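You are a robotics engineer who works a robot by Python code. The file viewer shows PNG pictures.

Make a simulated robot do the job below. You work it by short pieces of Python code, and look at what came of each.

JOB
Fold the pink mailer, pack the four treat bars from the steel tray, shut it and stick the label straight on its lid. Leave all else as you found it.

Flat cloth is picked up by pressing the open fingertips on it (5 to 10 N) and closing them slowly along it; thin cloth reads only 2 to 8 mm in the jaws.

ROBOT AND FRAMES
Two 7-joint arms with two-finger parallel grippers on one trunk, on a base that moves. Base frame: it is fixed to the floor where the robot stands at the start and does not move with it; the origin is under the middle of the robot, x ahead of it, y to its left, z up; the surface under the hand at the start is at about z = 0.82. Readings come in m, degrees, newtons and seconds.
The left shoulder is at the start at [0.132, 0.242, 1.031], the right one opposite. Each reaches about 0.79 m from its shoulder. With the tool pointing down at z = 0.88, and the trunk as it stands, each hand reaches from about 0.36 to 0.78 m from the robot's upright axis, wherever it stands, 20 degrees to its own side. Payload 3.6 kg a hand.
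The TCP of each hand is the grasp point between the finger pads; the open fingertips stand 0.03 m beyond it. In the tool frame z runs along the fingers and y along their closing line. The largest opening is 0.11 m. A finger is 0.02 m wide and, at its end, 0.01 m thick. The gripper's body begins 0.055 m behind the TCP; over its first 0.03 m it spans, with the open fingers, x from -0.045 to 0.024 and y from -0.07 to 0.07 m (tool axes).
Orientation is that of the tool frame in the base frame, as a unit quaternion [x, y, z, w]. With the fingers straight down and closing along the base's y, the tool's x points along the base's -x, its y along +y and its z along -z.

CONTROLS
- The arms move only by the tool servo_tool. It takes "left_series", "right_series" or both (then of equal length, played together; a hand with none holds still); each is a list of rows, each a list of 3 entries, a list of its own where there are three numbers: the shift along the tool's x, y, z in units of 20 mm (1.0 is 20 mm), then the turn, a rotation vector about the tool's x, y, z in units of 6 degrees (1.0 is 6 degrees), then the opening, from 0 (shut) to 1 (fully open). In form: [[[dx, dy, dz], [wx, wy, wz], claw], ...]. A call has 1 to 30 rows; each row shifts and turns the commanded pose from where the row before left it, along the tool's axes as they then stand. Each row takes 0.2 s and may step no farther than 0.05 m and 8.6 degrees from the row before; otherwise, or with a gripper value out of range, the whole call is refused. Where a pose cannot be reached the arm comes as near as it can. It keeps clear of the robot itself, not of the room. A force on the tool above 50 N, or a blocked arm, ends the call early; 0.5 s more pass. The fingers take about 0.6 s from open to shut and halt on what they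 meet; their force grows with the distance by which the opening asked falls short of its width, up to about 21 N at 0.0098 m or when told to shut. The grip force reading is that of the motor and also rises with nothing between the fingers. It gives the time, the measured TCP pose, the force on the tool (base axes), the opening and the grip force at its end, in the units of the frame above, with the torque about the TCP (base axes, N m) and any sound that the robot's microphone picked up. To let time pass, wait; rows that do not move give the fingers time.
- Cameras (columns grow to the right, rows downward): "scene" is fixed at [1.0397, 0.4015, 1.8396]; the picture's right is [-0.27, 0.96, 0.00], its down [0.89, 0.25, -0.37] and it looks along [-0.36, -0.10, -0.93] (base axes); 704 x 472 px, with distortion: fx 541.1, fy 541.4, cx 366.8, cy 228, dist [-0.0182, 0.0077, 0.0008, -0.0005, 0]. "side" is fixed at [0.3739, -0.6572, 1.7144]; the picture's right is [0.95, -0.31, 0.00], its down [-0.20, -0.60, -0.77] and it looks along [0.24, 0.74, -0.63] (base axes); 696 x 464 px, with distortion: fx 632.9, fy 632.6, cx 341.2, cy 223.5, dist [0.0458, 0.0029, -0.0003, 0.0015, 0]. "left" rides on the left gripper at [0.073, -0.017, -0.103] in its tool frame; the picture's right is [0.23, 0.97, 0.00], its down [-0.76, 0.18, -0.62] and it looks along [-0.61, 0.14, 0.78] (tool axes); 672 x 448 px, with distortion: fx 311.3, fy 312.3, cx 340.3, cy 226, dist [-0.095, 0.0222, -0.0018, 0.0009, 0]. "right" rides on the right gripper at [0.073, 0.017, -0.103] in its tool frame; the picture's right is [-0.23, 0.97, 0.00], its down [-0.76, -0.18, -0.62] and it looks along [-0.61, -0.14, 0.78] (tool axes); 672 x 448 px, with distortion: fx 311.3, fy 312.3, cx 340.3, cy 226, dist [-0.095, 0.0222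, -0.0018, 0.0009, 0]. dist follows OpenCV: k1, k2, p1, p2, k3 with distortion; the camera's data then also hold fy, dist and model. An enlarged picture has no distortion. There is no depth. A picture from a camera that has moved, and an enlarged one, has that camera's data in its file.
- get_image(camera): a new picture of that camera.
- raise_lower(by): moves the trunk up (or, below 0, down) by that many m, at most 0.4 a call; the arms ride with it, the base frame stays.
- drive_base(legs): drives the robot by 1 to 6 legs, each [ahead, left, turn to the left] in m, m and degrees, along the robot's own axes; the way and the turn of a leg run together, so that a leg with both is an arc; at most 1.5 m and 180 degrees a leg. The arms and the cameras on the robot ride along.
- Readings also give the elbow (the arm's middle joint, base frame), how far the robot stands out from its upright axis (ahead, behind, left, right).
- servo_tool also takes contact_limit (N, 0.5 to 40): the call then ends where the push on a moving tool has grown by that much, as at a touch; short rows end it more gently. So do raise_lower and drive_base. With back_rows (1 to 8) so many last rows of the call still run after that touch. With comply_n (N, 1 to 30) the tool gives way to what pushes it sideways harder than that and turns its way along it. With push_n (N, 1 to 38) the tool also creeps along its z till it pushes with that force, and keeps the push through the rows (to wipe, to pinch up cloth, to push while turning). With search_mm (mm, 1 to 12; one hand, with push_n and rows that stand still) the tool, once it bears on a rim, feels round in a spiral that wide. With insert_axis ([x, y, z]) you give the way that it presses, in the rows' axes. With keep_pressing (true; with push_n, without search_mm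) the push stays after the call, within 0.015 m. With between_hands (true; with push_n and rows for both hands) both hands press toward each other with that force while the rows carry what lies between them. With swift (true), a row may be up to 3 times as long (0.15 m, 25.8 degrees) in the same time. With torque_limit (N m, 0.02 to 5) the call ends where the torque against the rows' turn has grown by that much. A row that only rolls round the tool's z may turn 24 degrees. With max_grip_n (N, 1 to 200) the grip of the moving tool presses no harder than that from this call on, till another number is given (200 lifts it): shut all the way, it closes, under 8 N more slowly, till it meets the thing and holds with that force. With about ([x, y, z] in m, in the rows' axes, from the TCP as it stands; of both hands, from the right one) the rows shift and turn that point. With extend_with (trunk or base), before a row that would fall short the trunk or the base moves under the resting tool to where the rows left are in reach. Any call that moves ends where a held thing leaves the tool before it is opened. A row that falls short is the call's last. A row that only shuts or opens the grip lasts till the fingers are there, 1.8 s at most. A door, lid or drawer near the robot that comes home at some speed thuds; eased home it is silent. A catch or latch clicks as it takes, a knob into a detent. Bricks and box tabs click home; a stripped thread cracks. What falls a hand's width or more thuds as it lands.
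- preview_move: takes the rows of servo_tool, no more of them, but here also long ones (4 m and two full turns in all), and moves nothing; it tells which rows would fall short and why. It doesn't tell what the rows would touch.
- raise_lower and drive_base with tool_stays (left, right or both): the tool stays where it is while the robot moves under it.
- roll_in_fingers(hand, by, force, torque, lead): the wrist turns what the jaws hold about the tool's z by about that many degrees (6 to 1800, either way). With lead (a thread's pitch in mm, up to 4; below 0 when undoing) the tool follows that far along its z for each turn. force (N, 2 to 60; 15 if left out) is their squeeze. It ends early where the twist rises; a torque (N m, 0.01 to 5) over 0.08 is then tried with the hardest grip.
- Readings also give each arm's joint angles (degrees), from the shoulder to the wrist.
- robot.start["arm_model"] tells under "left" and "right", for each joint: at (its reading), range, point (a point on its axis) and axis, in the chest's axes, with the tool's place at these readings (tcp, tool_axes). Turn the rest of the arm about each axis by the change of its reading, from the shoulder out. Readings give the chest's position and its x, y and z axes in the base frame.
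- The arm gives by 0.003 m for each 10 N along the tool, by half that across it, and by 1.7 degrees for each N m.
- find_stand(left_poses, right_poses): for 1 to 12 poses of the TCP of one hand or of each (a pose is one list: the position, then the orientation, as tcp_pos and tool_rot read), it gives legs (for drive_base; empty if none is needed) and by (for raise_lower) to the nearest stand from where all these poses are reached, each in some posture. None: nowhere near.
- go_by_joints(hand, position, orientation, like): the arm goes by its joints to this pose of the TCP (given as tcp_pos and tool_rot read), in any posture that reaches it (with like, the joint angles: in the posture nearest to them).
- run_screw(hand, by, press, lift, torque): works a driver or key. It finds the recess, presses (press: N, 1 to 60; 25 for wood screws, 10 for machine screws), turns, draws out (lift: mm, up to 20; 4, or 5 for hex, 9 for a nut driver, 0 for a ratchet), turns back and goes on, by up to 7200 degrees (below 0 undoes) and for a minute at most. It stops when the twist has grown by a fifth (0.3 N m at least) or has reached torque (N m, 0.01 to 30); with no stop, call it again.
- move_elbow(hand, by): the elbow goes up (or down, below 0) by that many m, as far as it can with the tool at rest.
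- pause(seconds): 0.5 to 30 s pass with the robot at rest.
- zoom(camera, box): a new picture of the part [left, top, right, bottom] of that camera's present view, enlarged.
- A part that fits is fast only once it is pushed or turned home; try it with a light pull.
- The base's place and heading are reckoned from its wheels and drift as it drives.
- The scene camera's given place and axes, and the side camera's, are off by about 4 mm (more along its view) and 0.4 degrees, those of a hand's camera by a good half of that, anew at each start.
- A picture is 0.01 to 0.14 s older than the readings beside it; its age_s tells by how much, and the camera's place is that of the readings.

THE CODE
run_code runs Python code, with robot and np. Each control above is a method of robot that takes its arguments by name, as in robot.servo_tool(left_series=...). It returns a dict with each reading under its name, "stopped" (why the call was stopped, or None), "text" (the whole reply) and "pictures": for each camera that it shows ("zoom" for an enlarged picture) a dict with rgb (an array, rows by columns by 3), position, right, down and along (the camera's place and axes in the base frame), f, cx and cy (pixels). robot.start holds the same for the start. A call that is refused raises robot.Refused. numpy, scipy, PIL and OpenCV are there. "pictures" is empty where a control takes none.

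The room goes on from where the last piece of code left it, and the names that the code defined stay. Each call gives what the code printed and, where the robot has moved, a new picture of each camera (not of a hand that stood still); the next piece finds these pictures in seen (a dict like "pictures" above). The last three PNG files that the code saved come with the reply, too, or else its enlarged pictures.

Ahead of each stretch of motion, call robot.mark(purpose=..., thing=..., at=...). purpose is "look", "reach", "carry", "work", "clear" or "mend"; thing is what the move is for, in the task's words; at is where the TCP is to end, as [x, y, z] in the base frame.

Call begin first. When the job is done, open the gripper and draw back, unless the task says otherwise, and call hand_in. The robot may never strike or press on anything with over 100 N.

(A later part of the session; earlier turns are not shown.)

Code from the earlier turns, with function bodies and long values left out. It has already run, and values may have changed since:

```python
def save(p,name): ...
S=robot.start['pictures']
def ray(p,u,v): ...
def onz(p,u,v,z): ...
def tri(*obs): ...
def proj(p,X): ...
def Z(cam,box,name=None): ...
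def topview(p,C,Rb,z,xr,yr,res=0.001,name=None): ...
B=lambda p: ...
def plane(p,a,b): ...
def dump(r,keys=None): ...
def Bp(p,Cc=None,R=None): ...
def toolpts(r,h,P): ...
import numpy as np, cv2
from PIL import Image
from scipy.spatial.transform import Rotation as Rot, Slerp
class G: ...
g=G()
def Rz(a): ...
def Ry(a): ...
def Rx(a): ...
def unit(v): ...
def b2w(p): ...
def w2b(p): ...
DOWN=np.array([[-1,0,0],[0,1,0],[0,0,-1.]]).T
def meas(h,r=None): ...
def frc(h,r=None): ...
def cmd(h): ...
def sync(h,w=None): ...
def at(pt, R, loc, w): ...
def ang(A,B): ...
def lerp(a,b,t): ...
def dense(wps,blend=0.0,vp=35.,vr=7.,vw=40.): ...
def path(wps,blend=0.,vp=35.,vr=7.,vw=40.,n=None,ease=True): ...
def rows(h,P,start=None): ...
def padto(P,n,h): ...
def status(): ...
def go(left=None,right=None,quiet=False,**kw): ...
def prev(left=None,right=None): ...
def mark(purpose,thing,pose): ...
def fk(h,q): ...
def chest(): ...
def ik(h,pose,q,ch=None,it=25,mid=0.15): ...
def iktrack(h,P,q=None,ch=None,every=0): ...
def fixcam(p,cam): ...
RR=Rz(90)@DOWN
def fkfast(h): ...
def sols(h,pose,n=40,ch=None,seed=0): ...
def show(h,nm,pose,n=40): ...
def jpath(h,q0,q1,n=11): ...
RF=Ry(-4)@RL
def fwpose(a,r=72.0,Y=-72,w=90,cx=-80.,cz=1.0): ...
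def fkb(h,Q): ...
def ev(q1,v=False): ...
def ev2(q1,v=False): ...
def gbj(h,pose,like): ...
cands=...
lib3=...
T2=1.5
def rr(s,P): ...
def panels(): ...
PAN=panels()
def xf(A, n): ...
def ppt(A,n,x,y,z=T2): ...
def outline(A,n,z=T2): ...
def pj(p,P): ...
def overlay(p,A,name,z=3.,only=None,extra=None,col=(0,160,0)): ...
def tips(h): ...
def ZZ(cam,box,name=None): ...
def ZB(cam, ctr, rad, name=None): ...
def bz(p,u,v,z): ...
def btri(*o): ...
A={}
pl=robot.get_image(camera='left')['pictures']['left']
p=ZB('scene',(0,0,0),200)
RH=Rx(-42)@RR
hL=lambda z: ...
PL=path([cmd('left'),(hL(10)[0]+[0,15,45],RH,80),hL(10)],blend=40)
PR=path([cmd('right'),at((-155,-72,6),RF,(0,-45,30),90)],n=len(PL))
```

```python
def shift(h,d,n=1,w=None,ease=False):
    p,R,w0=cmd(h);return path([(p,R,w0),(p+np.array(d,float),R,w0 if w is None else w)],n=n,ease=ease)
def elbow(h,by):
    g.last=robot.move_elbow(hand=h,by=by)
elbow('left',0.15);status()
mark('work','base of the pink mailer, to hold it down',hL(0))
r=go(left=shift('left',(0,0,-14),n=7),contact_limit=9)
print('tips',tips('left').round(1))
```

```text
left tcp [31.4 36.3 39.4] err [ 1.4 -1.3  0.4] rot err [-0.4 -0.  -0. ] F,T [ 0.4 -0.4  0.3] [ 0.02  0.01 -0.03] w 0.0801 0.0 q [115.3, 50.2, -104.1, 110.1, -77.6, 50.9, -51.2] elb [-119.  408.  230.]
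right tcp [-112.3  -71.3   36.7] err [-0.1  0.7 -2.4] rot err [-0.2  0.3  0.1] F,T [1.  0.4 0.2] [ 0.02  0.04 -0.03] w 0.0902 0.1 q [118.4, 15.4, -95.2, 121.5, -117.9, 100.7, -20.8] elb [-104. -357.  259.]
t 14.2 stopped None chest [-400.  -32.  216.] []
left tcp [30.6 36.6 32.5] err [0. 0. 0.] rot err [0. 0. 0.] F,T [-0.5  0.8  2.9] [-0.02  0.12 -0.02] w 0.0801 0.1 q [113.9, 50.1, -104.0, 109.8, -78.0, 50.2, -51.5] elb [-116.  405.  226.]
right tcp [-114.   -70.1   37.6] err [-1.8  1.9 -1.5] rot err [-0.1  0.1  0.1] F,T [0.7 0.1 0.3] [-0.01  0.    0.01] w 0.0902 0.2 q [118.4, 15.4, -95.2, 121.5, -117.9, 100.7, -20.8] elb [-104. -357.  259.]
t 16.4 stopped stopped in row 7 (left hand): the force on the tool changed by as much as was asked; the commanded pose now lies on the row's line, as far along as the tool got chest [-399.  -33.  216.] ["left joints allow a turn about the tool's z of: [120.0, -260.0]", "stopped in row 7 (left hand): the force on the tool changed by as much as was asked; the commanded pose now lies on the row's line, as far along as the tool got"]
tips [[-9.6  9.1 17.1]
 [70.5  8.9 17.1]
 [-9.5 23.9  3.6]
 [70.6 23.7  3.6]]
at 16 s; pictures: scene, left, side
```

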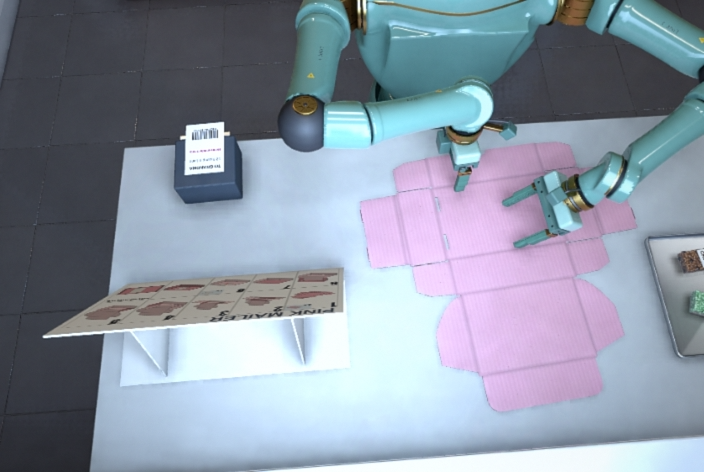

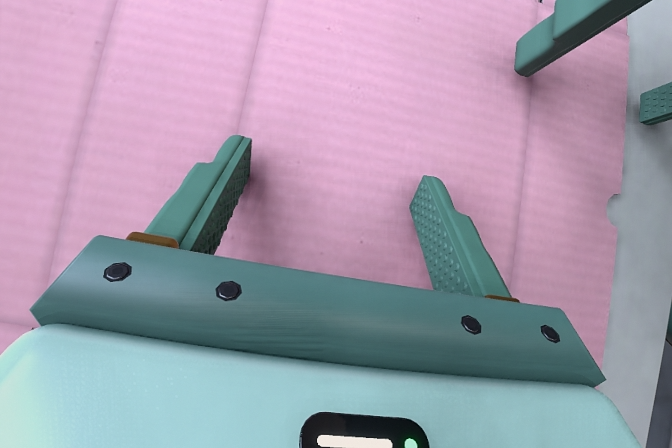

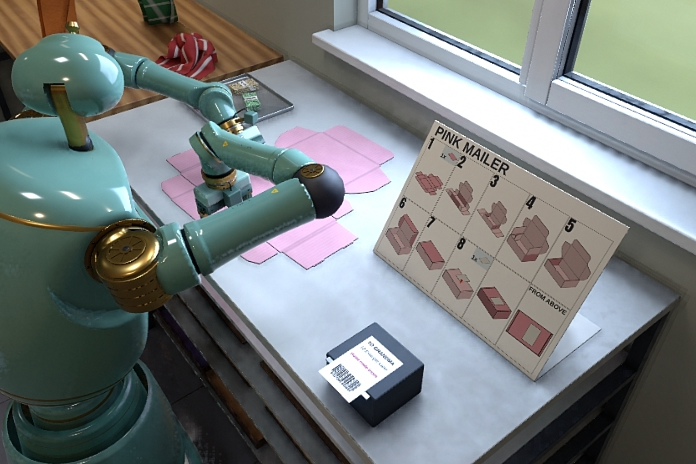

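```python
P=shift('left',(0,0,-4),n=2);r=go(left=P+[P[-1]]*2)
mark('reach','front wall of the pink mailer',at((-155,-72,0),RF,(0,-45,30),90))
r=go(right=shift('right',(0,0,-8),n=8),contact_limit=3)
print('tips',tips('right').round(1))
p=ZZ('right',[190,130,310,240],'a.png')
```

```text
left tcp [30.5 36.7 32.2] err [-0.   0.1  3.7] rot err [-0.2 -0.1  0.1] F,T [-0.2  0.8 10.6] [-0.13  0.17 -0.01] w 0.0803 0.1 q [113.6, 50.1, -103.8, 109.6, -77.8, 50.0, -51.9] elb [-117.  407.  223.]
right tcp [-114.4  -70.1   37.6] err [-2.2  1.9 -1.5] rot err [-0.1  0.1  0.1] F,T [ 0.3 -0.1 -0.5] [-0.01 -0.03  0.  ] w 0.0902 0.0 q [118.3, 15.4, -95.3, 121.5, -118.0, 100.7, -20.8] elb [-104. -357.  259.]
t 17.3 stopped None chest [-401.  -32.  216.] ["left joints allow a turn about the tool's z of: [120.0, -260.0]"]
left tcp [30.8 36.8 32.4] err [0.2 0.2 3.9] rot err [-0.4  0.1  0. ] F,T [-0.8 -0.2  2.7] [-0.06  0.04  0.01] w 0.0801 0.1 q [113.5, 50.2, -103.7, 109.6, -77.7, 50.1, -52.0] elb [-117.  407.  223.]
right tcp [-113.7  -69.6   33.9] err [0. 0. 0.] rot err [0. 0. 0.] F,T [-1.4 -0.2  1.4] [-0.    0.09  0.01] w 0.0902 0.6 q [117.8, 15.4, -95.7, 121.5, -118.4, 100.3, -20.6] elb [-106. -357.  257.]
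t 19.2 stopped stopped in row 7 (right hand): the force on the tool changed by as much as was asked; the commanded pose now lies on the row's line, as far along as the tool got chest [-401.  -32.  216.] ["right joints allow a turn about the tool's z of: [220.0, -160.0]", "stopped in row 7 (right hand): the force on the tool changed by as much as was asked; the commanded pose now lies on the row's line, as far along as the tool got"]
tips [[ -66.8  -59.5    6.9]
 [-156.8  -59.8    1. ]
 [ -66.8  -79.5    6.9]
 [-156.8  -79.8    1.1]]
at 19 s; pictures: scene, right, side, a.png
```

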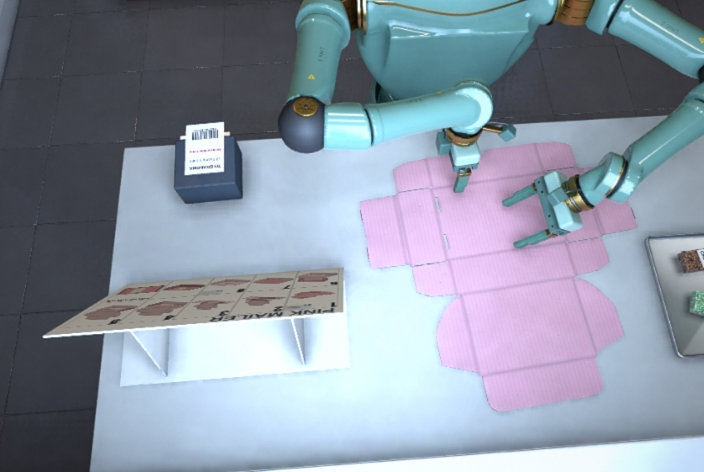

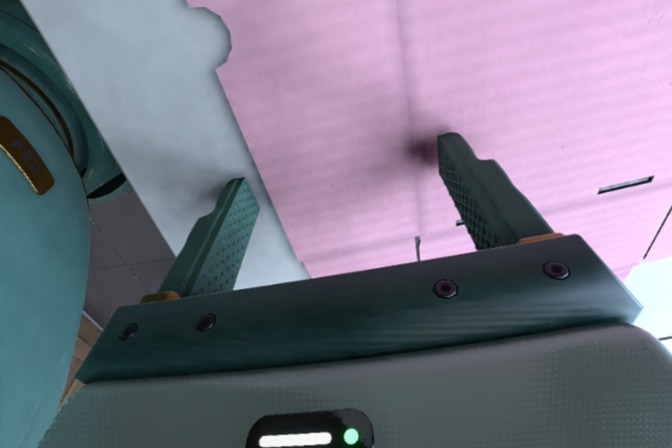

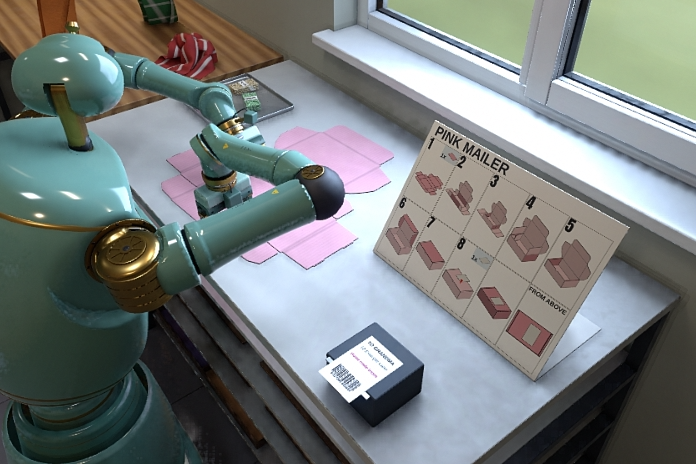

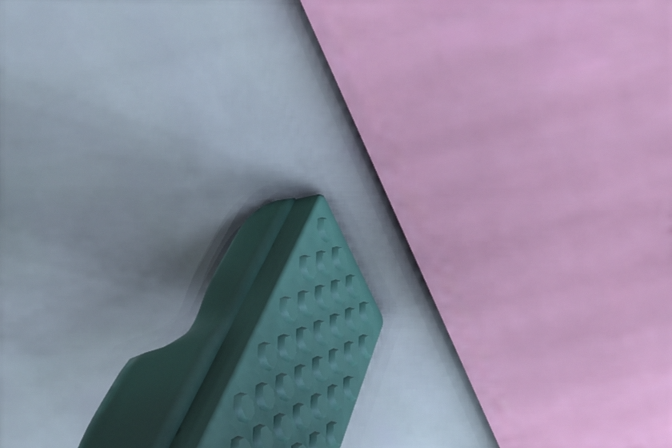

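```python
def press(h,N,n=6,dirn=(0,0,-1),keep=True):
    p,R,w=cmd(h);ax=R.T@np.array(dirn,float)
    kw=dict(keep_pressing=True) if keep else {}
    r=robot.servo_tool(**{h+'_series':[[[0,0,0],[0,0,0],w/110]]*n},push_n=N,insert_axis=[float(x) for x in ax],**kw)
    g.last=r;status();return r
mark('work','base of the pink mailer, to hold it down',hL(3))
try: r=press('left',15)
except robot.Refused as e: print(e)
```

```text
left tcp [30.7 37.  32.1] err [0.2 0.4 3.6] rot err [-0.7 -0.1  0. ] F,T [-0.1 -0.  16.5] [-0.2   0.23  0.  ] w 0.0801 0.0 q [113.0, 50.4, -103.4, 109.5, -77.4, 49.9, -52.5] elb [-120.  409.  224.]
right tcp [-114.3  -69.7   34.1] err [-0.6 -0.1  0.2] rot err [-0.1 -0.2 -0.1] F,T [ 0.  -1.4 -0.6] [ 0.03 -0.03 -0.03] w 0.0902 0.1 q [117.8, 15.3, -95.8, 121.6, -118.5, 100.2, -20.5] elb [-106. -357.  257.]
t 20.7 stopped None chest [-401.  -32.  217.] ["left joints allow a turn about the tool's z of: [120.0, -260.0]"]
at 21 s; pictures: scene, side
```

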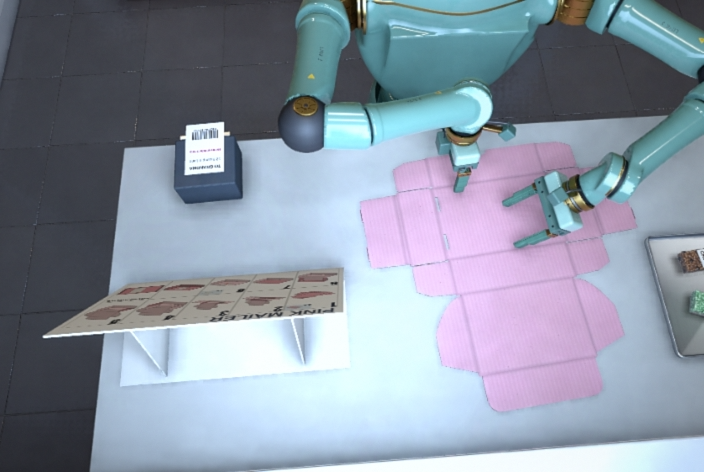

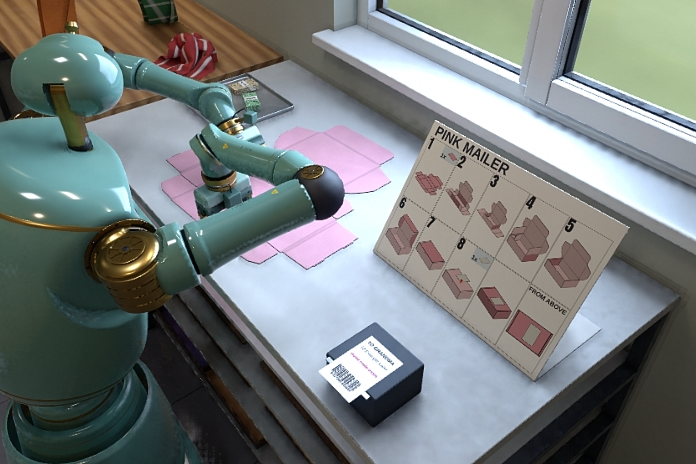

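```python
mark('reach','front wall of the pink mailer',at((-150,-70,1),RF,(0,-45,30),90))
r=go(right=shift('right',(10,0,0),n=10),contact_limit=4)
print('tips',tips('right').round(1))
p=ZZ('right',[190,130,310,240],'a.png')
```

```text
left tcp [30.8 37.1 32.1] err [0.2 0.5 3.6] rot err [-0.7 -0.1  0.1] F,T [-1.9  0.2 15.8] [-0.19  0.14  0.04] w 0.0801 0.0 q [113.0, 50.4, -103.4, 109.5, -77.4, 49.8, -52.5] elb [-120.  409.  224.]
right tcp [-107.1  -69.7   34. ] err [0. 0. 0.] rot err [0. 0. 0.] F,T [-1.4  0.1  0.1] [0.02 0.02 0.03] w 0.0904 0.1 q [117.9, 15.4, -96.1, 120.0, -118.3, 100.0, -22.0] elb [-104. -358.  260.]
t 23.7 stopped stopped in row 10 (right hand): the force on the tool changed by as much as was asked; the commanded pose now lies on the row's line, as far along as the tool got chest [-401.  -32.  217.] ["right joints allow a turn about the tool's z of: [220.0, -150.0]", "stopped in row 10 (right hand): the force on the tool changed by as much as was asked; the commanded pose now lies on the row's line, as far along as the tool got"]
tips [[ -59.9  -59.7    7.1]
 [-150.1  -59.9    0.9]
 [ -59.9  -79.7    7.2]
 [-150.1  -79.9    1. ]]
at 24 s; pictures: scene, right, side, a.png
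```

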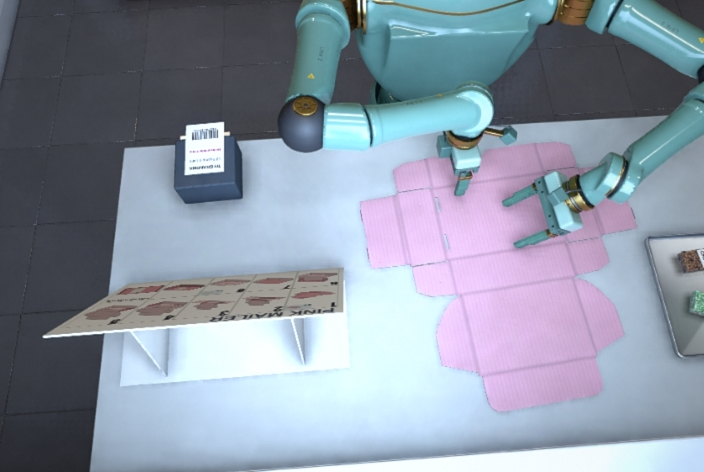

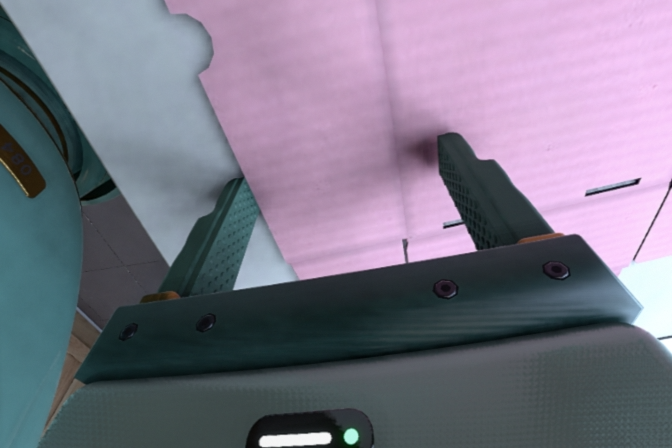

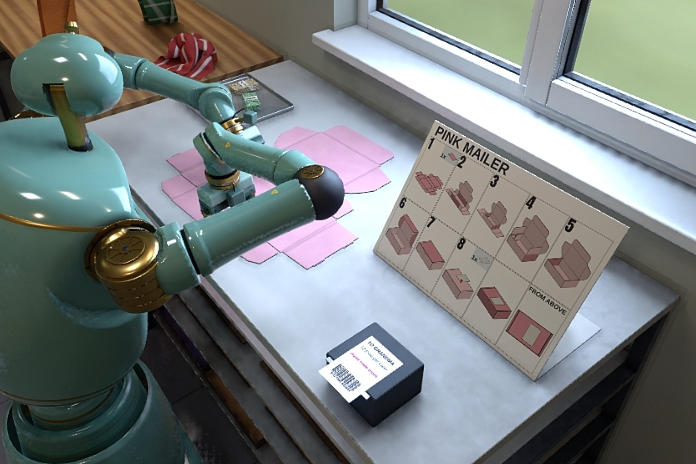

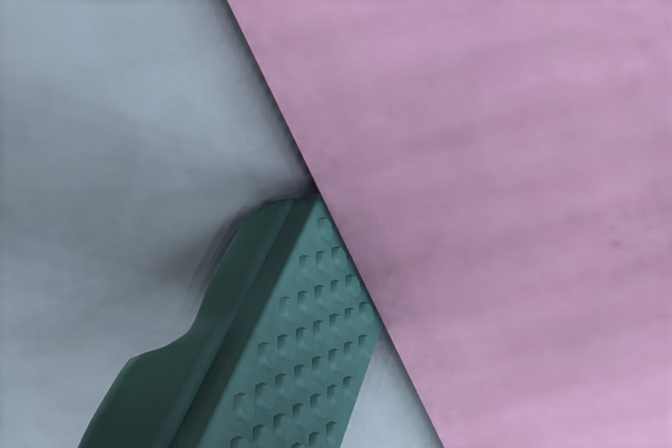

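```python
def fw(a,r,w=90):
    t=np.radians(a);return at((-78.1-r*np.cos(t),-69.8,1.0+r*np.sin(t)),RF,(0,-w/2,30),w)
p,R,w=cmd('right');RF0=RF;RF=R
angs=np.concatenate([[0,0,1.5,4,7],np.arange(11,100,4.45),[100,100,100]])
rad=69.5+1.5*np.clip(angs/90,0,1);rad[0]=70.5
P=[fw(a,r_) for a,r_ in zip(angs,rad)];print(len(P))
mark('work','fold up the front wall of the pink mailer',P[-1])
r=go(right=P)
```

```text
28
left tcp [31.  37.  30.3] err [0.4 0.4 1.8] rot err [-0.6 -0.1  0.3] F,T [ 0.4  0.4 15.5] [-0.2   0.2   0.05] w 0.08 0.2 q [113.0, 50.4, -103.4, 109.5, -77.4, 49.8, -52.4] elb [-120.  409.  224.]
right tcp [-21.3 -69.4 102.1] err [ 1.6  0.2 -1.8] rot err [-0.1  0.1 -0. ] F,T [-0.6  0.2  0.4] [-0.05 -0.01 -0.01] w 0.0903 0.0 q [125.8, 13.8, -94.7, 100.0, -109.9, 104.2, -42.9] elb [-111. -345.  303.]
t 29.4 stopped None chest [-401.  -32.  217.] ["right joints allow a turn about the tool's z of: [240.0, -130.0]"]
at 29 s; pictures: scene, right, side
```

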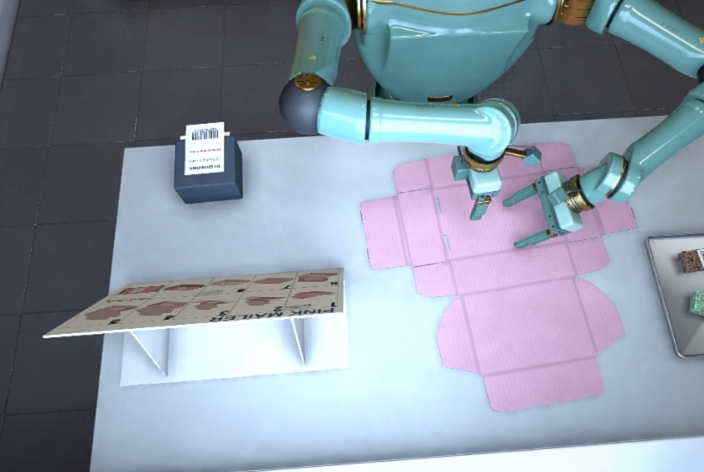

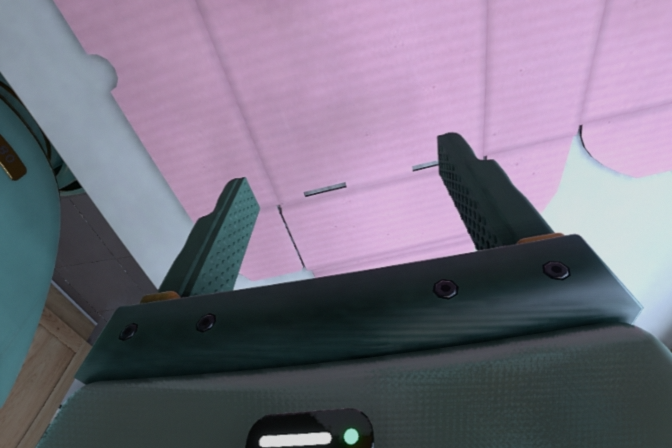

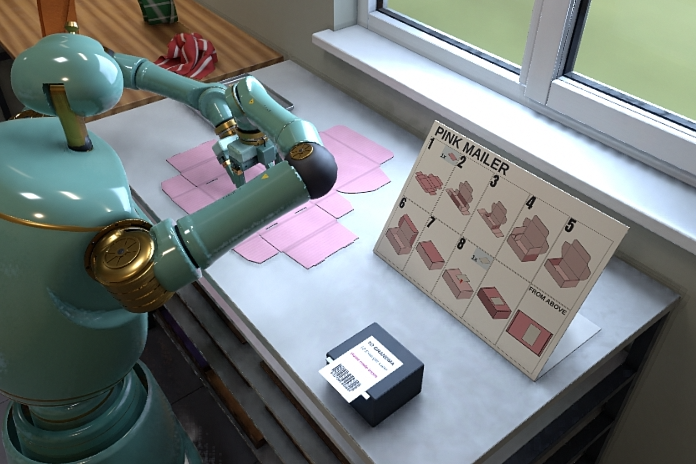

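```python
pl=robot.get_image(camera='left')['pictures']['left'];overlay(pl,A,'a.png')
p=ZZ('side',[200,200,320,280]);overlay(p,A,'b.png')
p=ZB('scene',(0,0,0),200);overlay(p,A,'c.png')
```

```text
at 29 s; pictures: a.png, b.png, c.png
```

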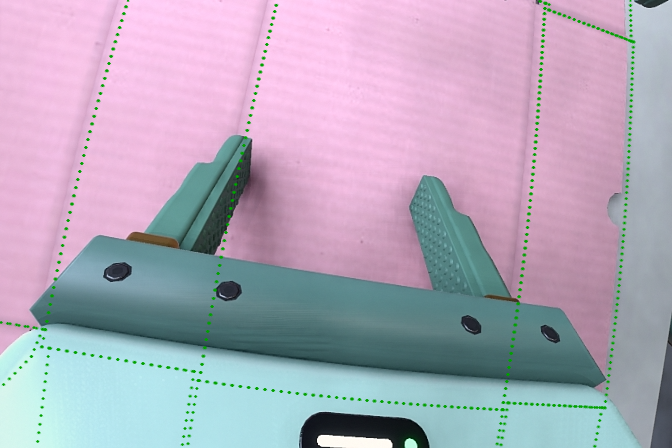

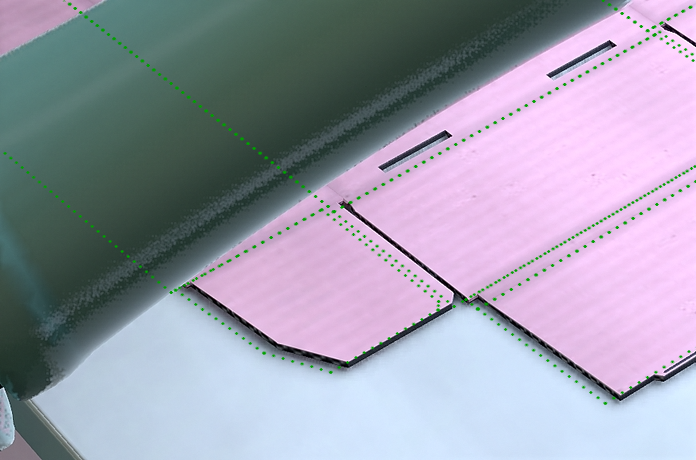

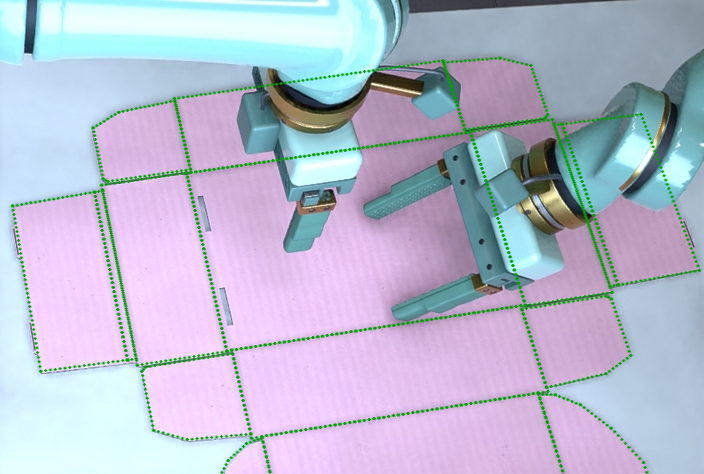

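```python
mark('mend','front wall of the pink mailer',fw(0,72))
a=at((-153,-69.8,14),RF,(0,-45,30),90);b=at((-153,-69.8,0.7),RF,(0,-45,30),90)
P=path([cmd('right'),a,b],blend=12,vp=20)
c=at((-147,-69.8,0.7),RF,(0,-45,30),90)
P+=path([b,c],n=3,ease=False)+[c]*4
r=go(right=P)
print('tips',tips('right').round(1))
p=ZZ('right',[190,130,310,240],'a.png')
```

```text
left tcp [31.  36.9 30.3] err [0.5 0.3 1.8] rot err [-0.5 -0.1  0.2] F,T [ 0.8  0.4 14.3] [-0.2   0.18  0.11] w 0.08 0.1 q [113.0, 50.4, -103.4, 109.4, -77.5, 49.8, -52.4] elb [-120.  409.  224.]
right tcp [-103.   -69.4   34.7] err [1.2 0.2 1. ] rot err [-0.   0.3  0.2] F,T [-4.1 -2.  -0.4] [-0.03  0.17  0.04] w 0.0912 2.2 q [118.4, 15.3, -96.6, 119.3, -117.2, 99.2, -22.5] elb [-106. -357.  260.]
t 32.5 stopped None chest [-401.  -32.  217.] ["right joints allow a turn about the tool's z of: [220.0, -150.0]"]
tips [[ -55.6  -59.3    7.7]
 [-146.6  -59.7    1.8]
 [ -55.5  -79.3    7.7]
 [-146.5  -79.7    1.9]]
at 33 s; pictures: scene, right, side, a.png
```

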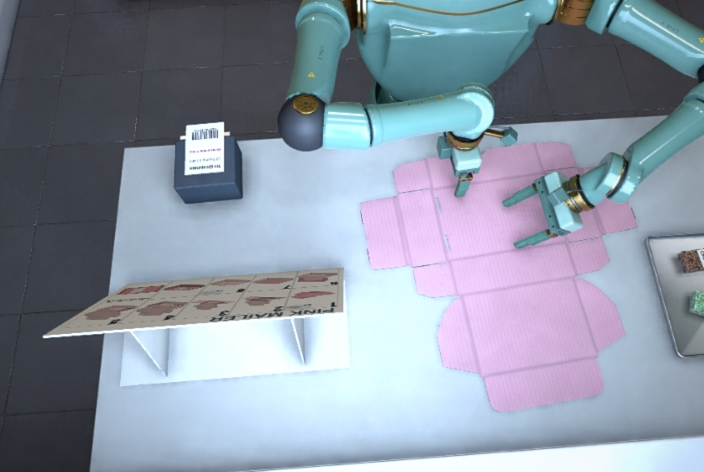

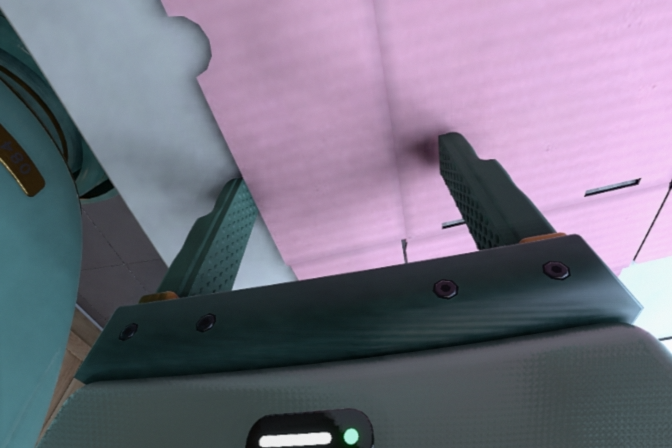

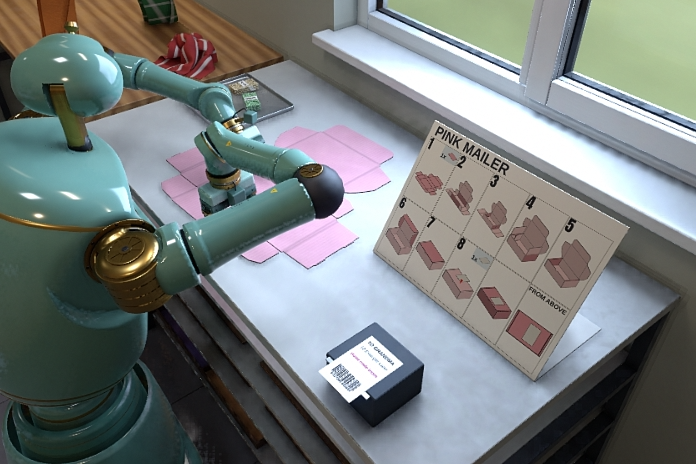

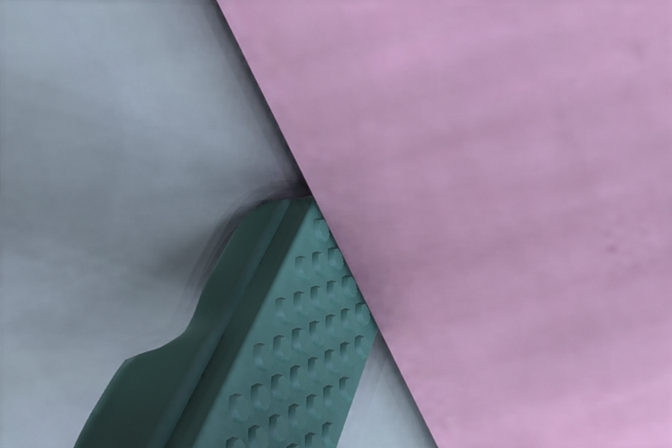

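```python
a=cmd('right');b=at((-145.5,-69.8,0.7),RF,(0,-45,30),90);c=at((-145.2,-69.8,5.7),RF,(0,-45,30),90)
P=[b]+path([b,c],n=3,ease=False)+[c]*3
mark('work','fold up the front wall of the pink mailer',c)
r=go(right=P)
print('tips',tips('right').round(1))
p=ZZ('right',[190,130,310,240],'a.png');p=ZZ('side',[200,200,320,280],'b.png');p=ZZ('left',[540,20,672,230],'c.png')
```

```text
left tcp [31.2 37.1 30.3] err [0.7 0.5 1.8] rot err [-0.5 -0.1  0.2] F,T [ 0.9  0.3 14.2] [-0.15  0.19  0.11] w 0.08 0.1 q [113.0, 50.4, -103.4, 109.4, -77.5, 49.8, -52.3] elb [-120.  409.  224.]
right tcp [-102.   -70.2   39. ] err [ 0.3 -0.6  0.3] rot err [-0.4  0.3  0.3] F,T [-6.2 -3.1 -1.4] [-0.09  0.12  0.21] w 0.0916 2.8 q [119.0, 15.1, -96.3, 119.0, -116.7, 99.7, -23.1] elb [-105. -356.  261.]
t 34.0 stopped None chest [-401.  -32.  217.] ["right joints allow a turn about the tool's z of: [220.0, -150.0]"]
tips [[ -54.5  -60.1   11.9]
 [-145.9  -60.9    6.1]
 [ -54.4  -80.1   12. ]
 [-145.8  -80.9    6.3]]
at 34 s; pictures: scene, right, side, a.png, b.png, c.png
```

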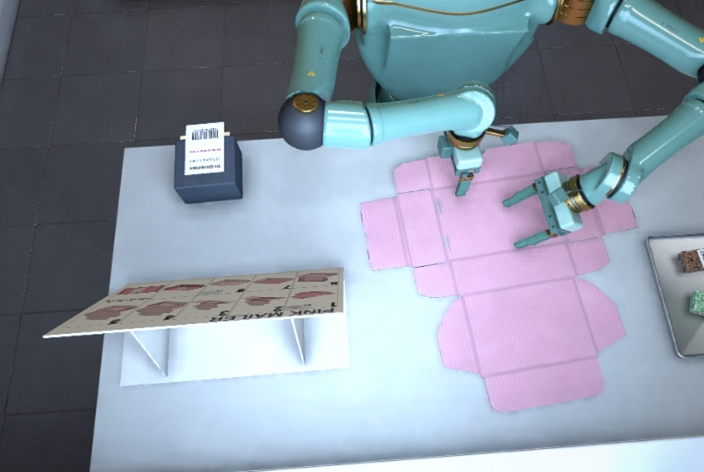

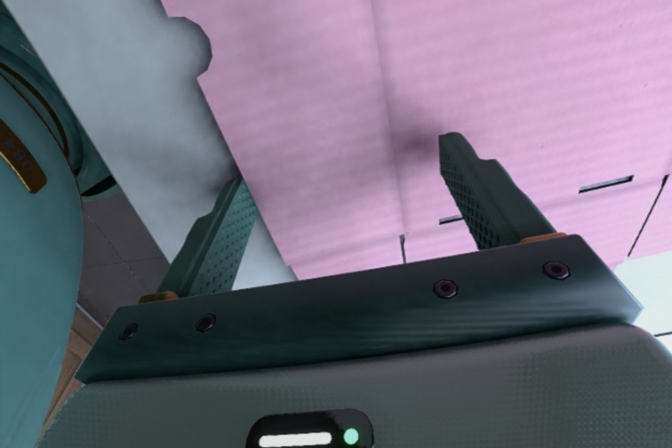

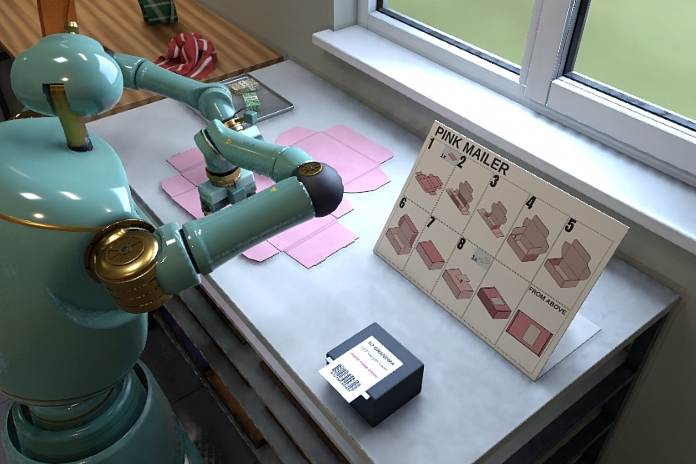

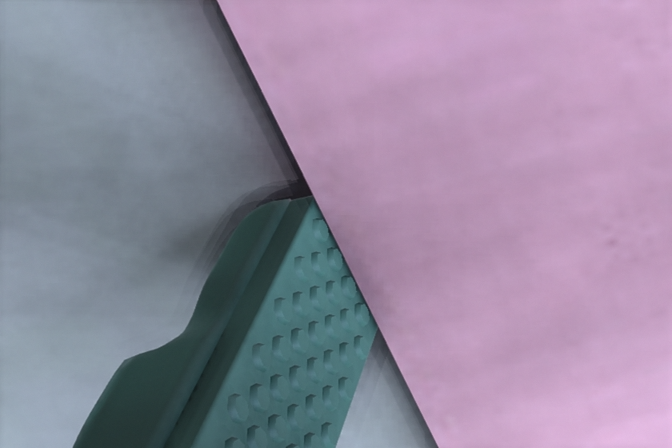

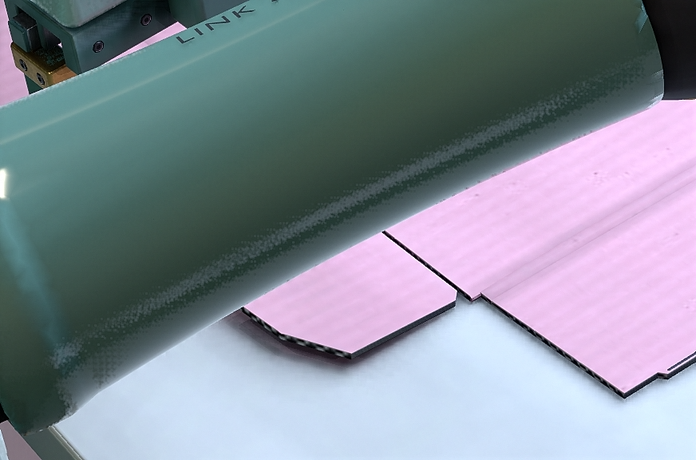

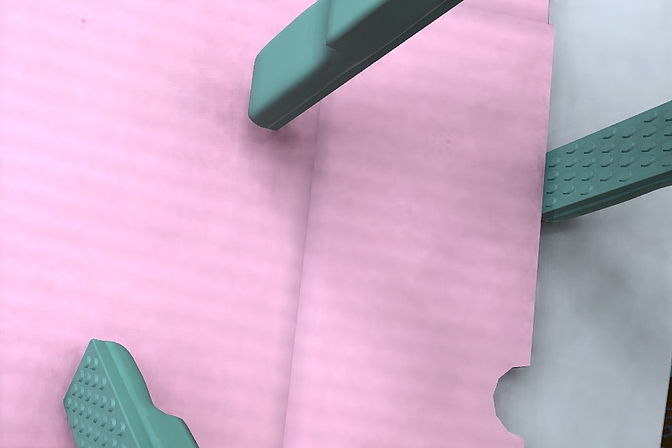

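```python
r=press('left',27,n=5)
CX=-74.8
def fw(a,r,w=90,cx=None):
    t=np.radians(a);return at(((cx or CX)-r*np.cos(t),-69.8,0.9+r*np.sin(t)),RF,(0,-w/2,30),w)
P=[fw(4,69.3),fw(6,69),fw(9,69),fw(12.5,69),fw(16,69)]+[fw(16,69)]*3
r=go(right=P)
print('tips',tips('right').round(1))
p=ZZ('right',[190,130,310,240],'a.png');p=ZZ('side',[200,200,320,280],'b.png')
```

```text
left tcp [31.2 37.3 30. ] err [0.6 0.7 1.5] rot err [-1.  -0.2  0.4] F,T [ 1.8  2.8 26.9] [-0.25  0.37  0.09] w 0.08 0.2 q [112.5, 50.6, -103.1, 109.2, -77.1, 49.6, -52.9] elb [-117.  411.  219.]
right tcp [-102.2  -69.9   39.4] err [ 0.1 -0.3  0.7] rot err [-0.3  0.4  0.3] F,T [-3.4 -2.9  0.4] [-0.09  0.1   0.14] w 0.0913 2.1 q [119.0, 15.1, -96.3, 118.9, -116.7, 99.6, -23.1] elb [-104. -353.  263.]
t 35.2 stopped None chest [-401.  -32.  216.] ["left joints allow a turn about the tool's z of: [120.0, -260.0]"]
left tcp [31.3 37.3 30. ] err [0.8 0.7 1.5] rot err [-1.1 -0.2  0.3] F,T [ 3.2  1.9 26.1] [-0.31  0.33  0.19] w 0.08 0.2 q [112.5, 50.6, -103.1, 109.2, -77.2, 49.5, -52.7] elb [-117.  411.  219.]
right tcp [-98.4 -69.8  52.3] err [-0.1 -0.2 -0.6] rot err [-0.1  0.4  0.2] F,T [-8.3 -0.7 -2.8] [-0.07  0.13  0.08] w 0.0921 4.3 q [120.5, 15.5, -95.2, 118.1, -114.9, 100.6, -24.8] elb [-110. -356.  270.]
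t 36.9 stopped None chest [-401.  -32.  216.] ["right joints allow a turn about the tool's z of: [230.0, -150.0]"]
tips [[ -50.7  -59.7   25.2]
 [-142.6  -60.2   19.4]
 [ -50.5  -79.7   25.3]
 [-142.5  -80.2   19.5]]
at 37 s; pictures: scene, right, side, a.png, b.png
```

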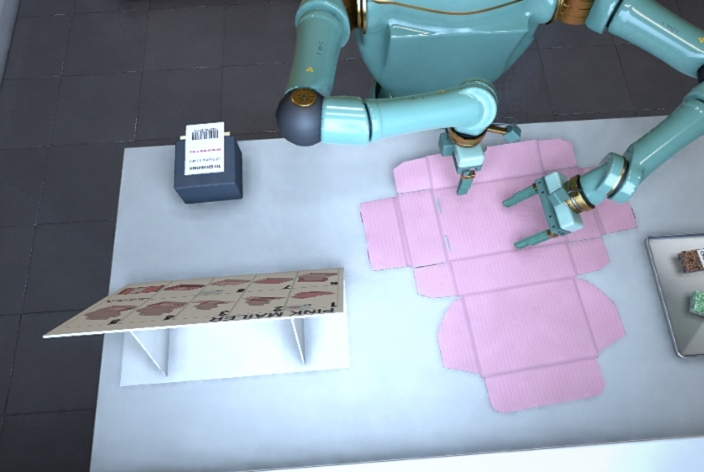

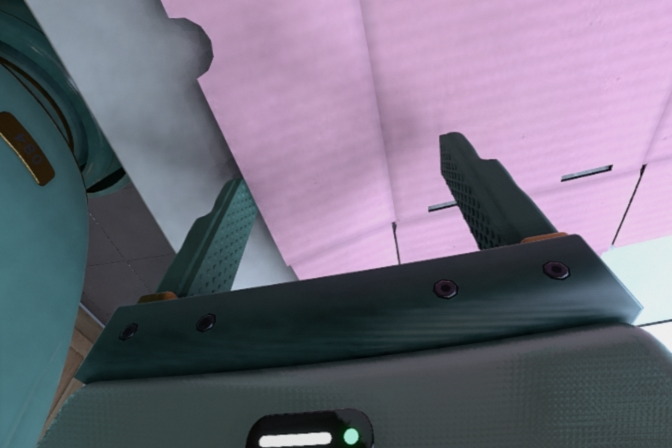

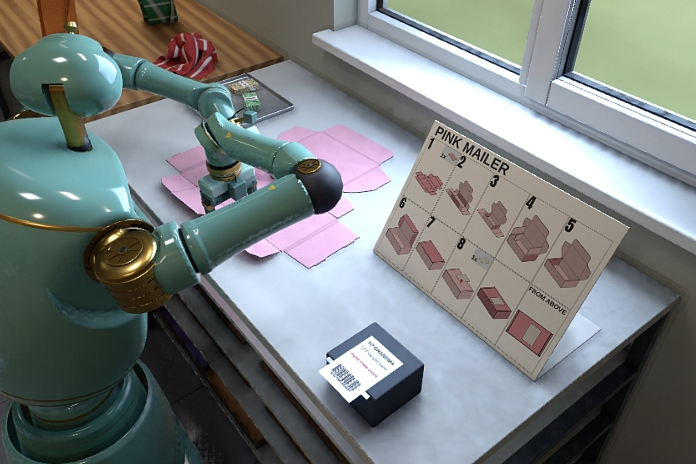

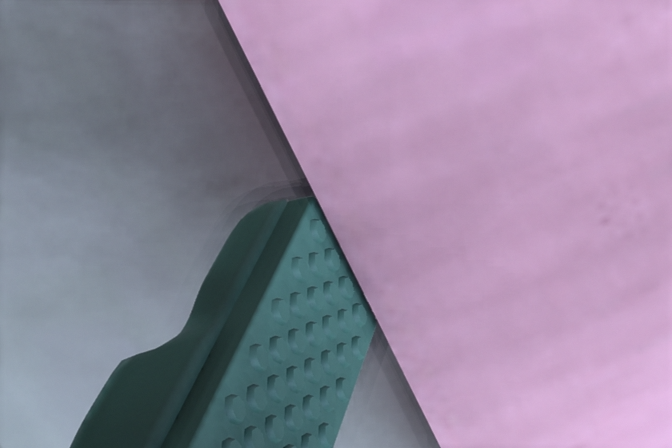

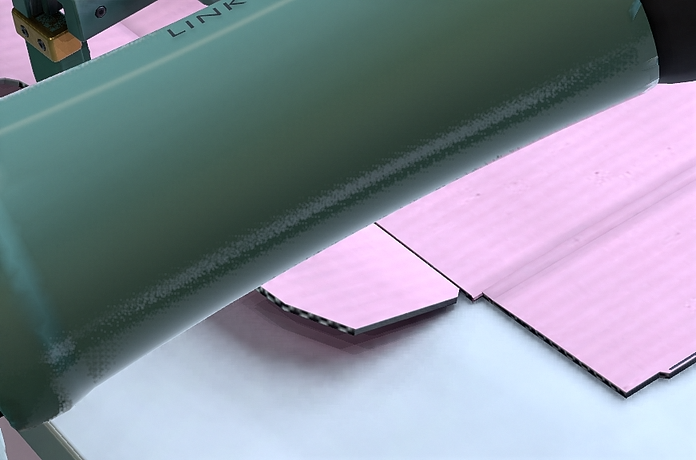

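```python
def rt(a,h='right'):
    F=-frc(h)[0];t=np.radians(a);print('radial',round(F[0]*np.cos(t)-F[2]*np.sin(t),1),'tang',round(F[0]*np.sin(t)+F[2]*np.cos(t),1))
P=[fw(16.5,68),fw(19,67.8),fw(23,67.8),fw(27,67.8),fw(31.5,67.8),fw(36,67.8),fw(40,67.8)]+[fw(40,67.8)]*2
r=go(right=P);rt(39)
print('tips',tips('right').round(1))
p=ZZ('right',[190,130,310,240],'a.png')
```

```text
left tcp [30.7 37.1 30.5] err [0.1 0.5 2. ] rot err [-1.1 -0.1  0.5] F,T [ 2.   1.6 26.9] [-0.33  0.35  0.16] w 0.0799 0.1 q [112.5, 50.6, -103.1, 109.3, -77.2, 49.4, -52.6] elb [-117.  411.  219.]
right tcp [-80.9 -68.8  77.8] err [3.  0.8 0.3] rot err [ 0.2 -0.   0.1] F,T [-0.4 -0.1 -0.5] [-0.02  0.01  0.01] w 0.0904 0.2 q [123.3, 15.6, -93.8, 114.0, -112.3, 102.1, -29.4] elb [-111. -353.  287.]
t 39.5 stopped None chest [-400.  -32.  216.] ["right joints allow a turn about the tool's z of: [230.0, -140.0]"]
radial -0.0 tang 0.6
tips [[ -33.8  -58.7   51. ]
 [-124.   -58.9   44.7]
 [ -33.7  -78.7   51. ]
 [-123.9  -78.9   44.7]]
at 40 s; pictures: scene, right, side, a.png
```

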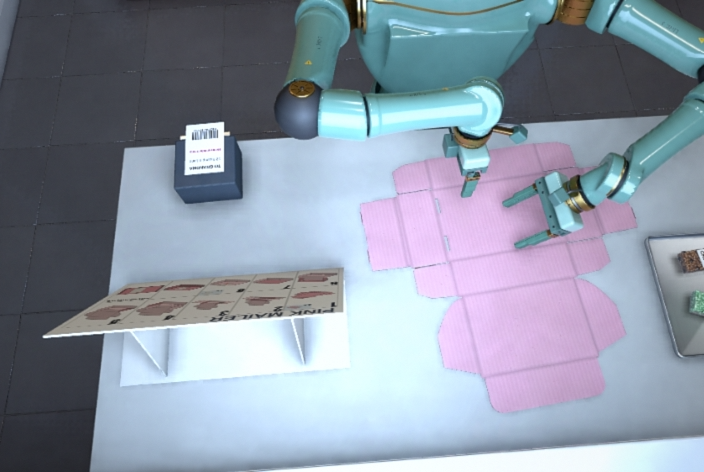

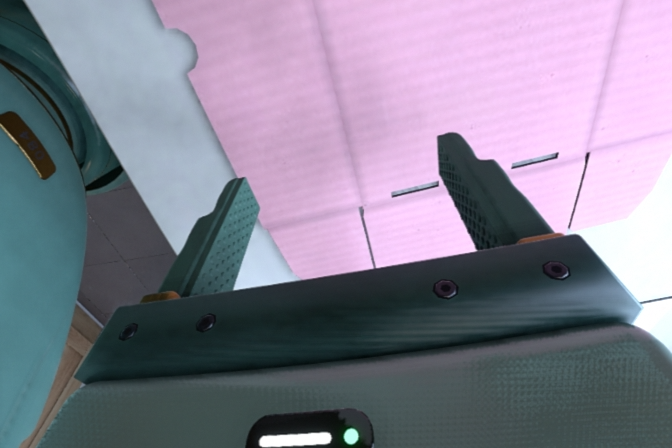

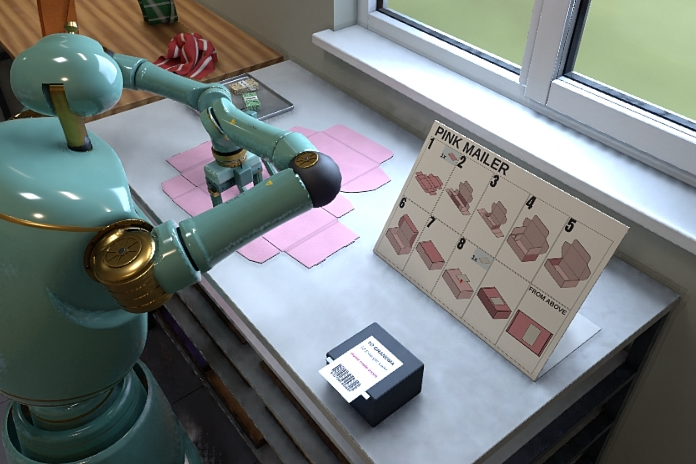

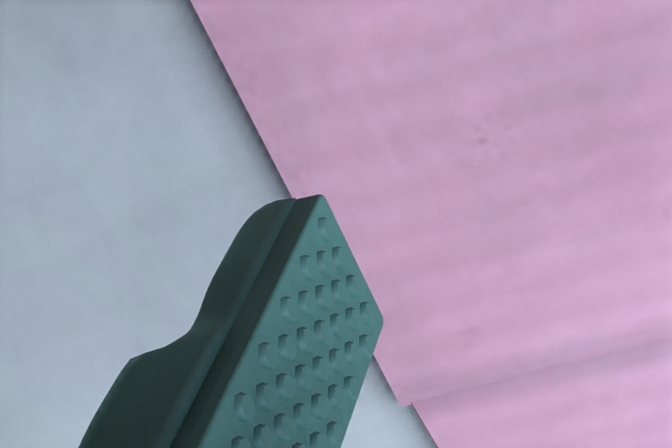

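```python
A={'x':2.5,'y':0.5,'yaw':1.2}
p1=ZB('scene',(0,0,0),200);overlay(p1,A,'c.png')
p2=ZZ('side',[235,225,305,275],'b.png')
p3=ZZ('side',[150,160,220,215],'a.png')
```

```text
at 40 s; pictures: c.png, b.png, a.png
```

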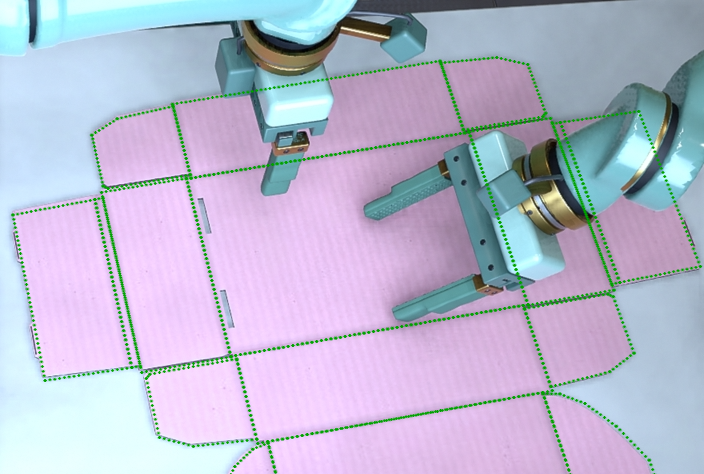

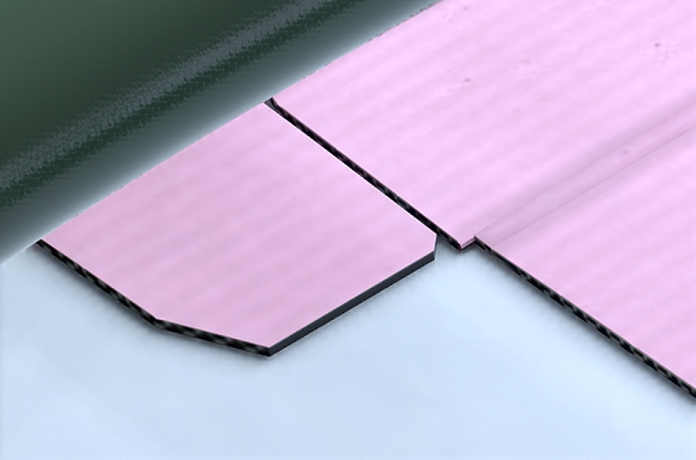

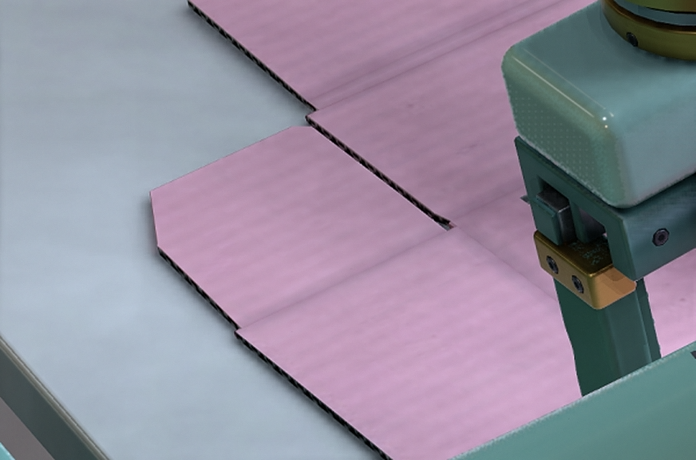

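```python
RF=Rz(1.0)@RF
YF=21.
a=at((-153,YF,22),RF,(0,-45,30),90);b=at((-152,YF,0.7),RF,(0,-45,30),90)
P=path([cmd('right'),a,b],blend=15,vp=22)
c=at((-141.5,YF,0.7),RF,(0,-45,30),90)
iktrack('right',P);prev(right=P)
mark('mend','front wall of the pink mailer',b)
r=go(right=P+[b])
print('tips',tips('right').round(1))
p=ZZ('right',[190,130,310,240],'a.png')
```

```text
right ik worst 0.0 min margin 21.2 q [ 118.   -2.  -95.  106. -117.  100.  -20.] elbow [ -95. -264.  260.]
preview: every row is in reach
left tcp [30.7 37.1 30.5] err [0.1 0.5 2. ] rot err [-1.1 -0.1  0.5] F,T [ 2.   0.8 26.8] [-0.33  0.36  0.19] w 0.0799 0.1 q [112.3, 50.5, -103.2, 109.1, -77.2, 49.3, -52.7] elb [-119.  410.  223.]
right tcp [-106.9   23.1   33.1] err [ 2.3  1.2 -0.6] rot err [-0.1 -0.1 -0. ] F,T [-0.   0.2 -0.2] [0.03 0.03 0.  ] w 0.0904 0.0 q [117.1, -1.9, -95.2, 105.1, -117.6, 100.5, -20.8] elb [ -94. -264.  255.]
t 41.3 stopped None chest [-402.  -31.  218.] ["right joints allow a turn about the tool's z of: [220.0, -150.0]"]
tips [[ -59.9   33.9    6.3]
 [-150.1   32.1   -0. ]
 [ -59.5   13.9    6.4]
 [-149.7   12.1    0.1]]
at 41 s; pictures: scene, right, side, a.png
```

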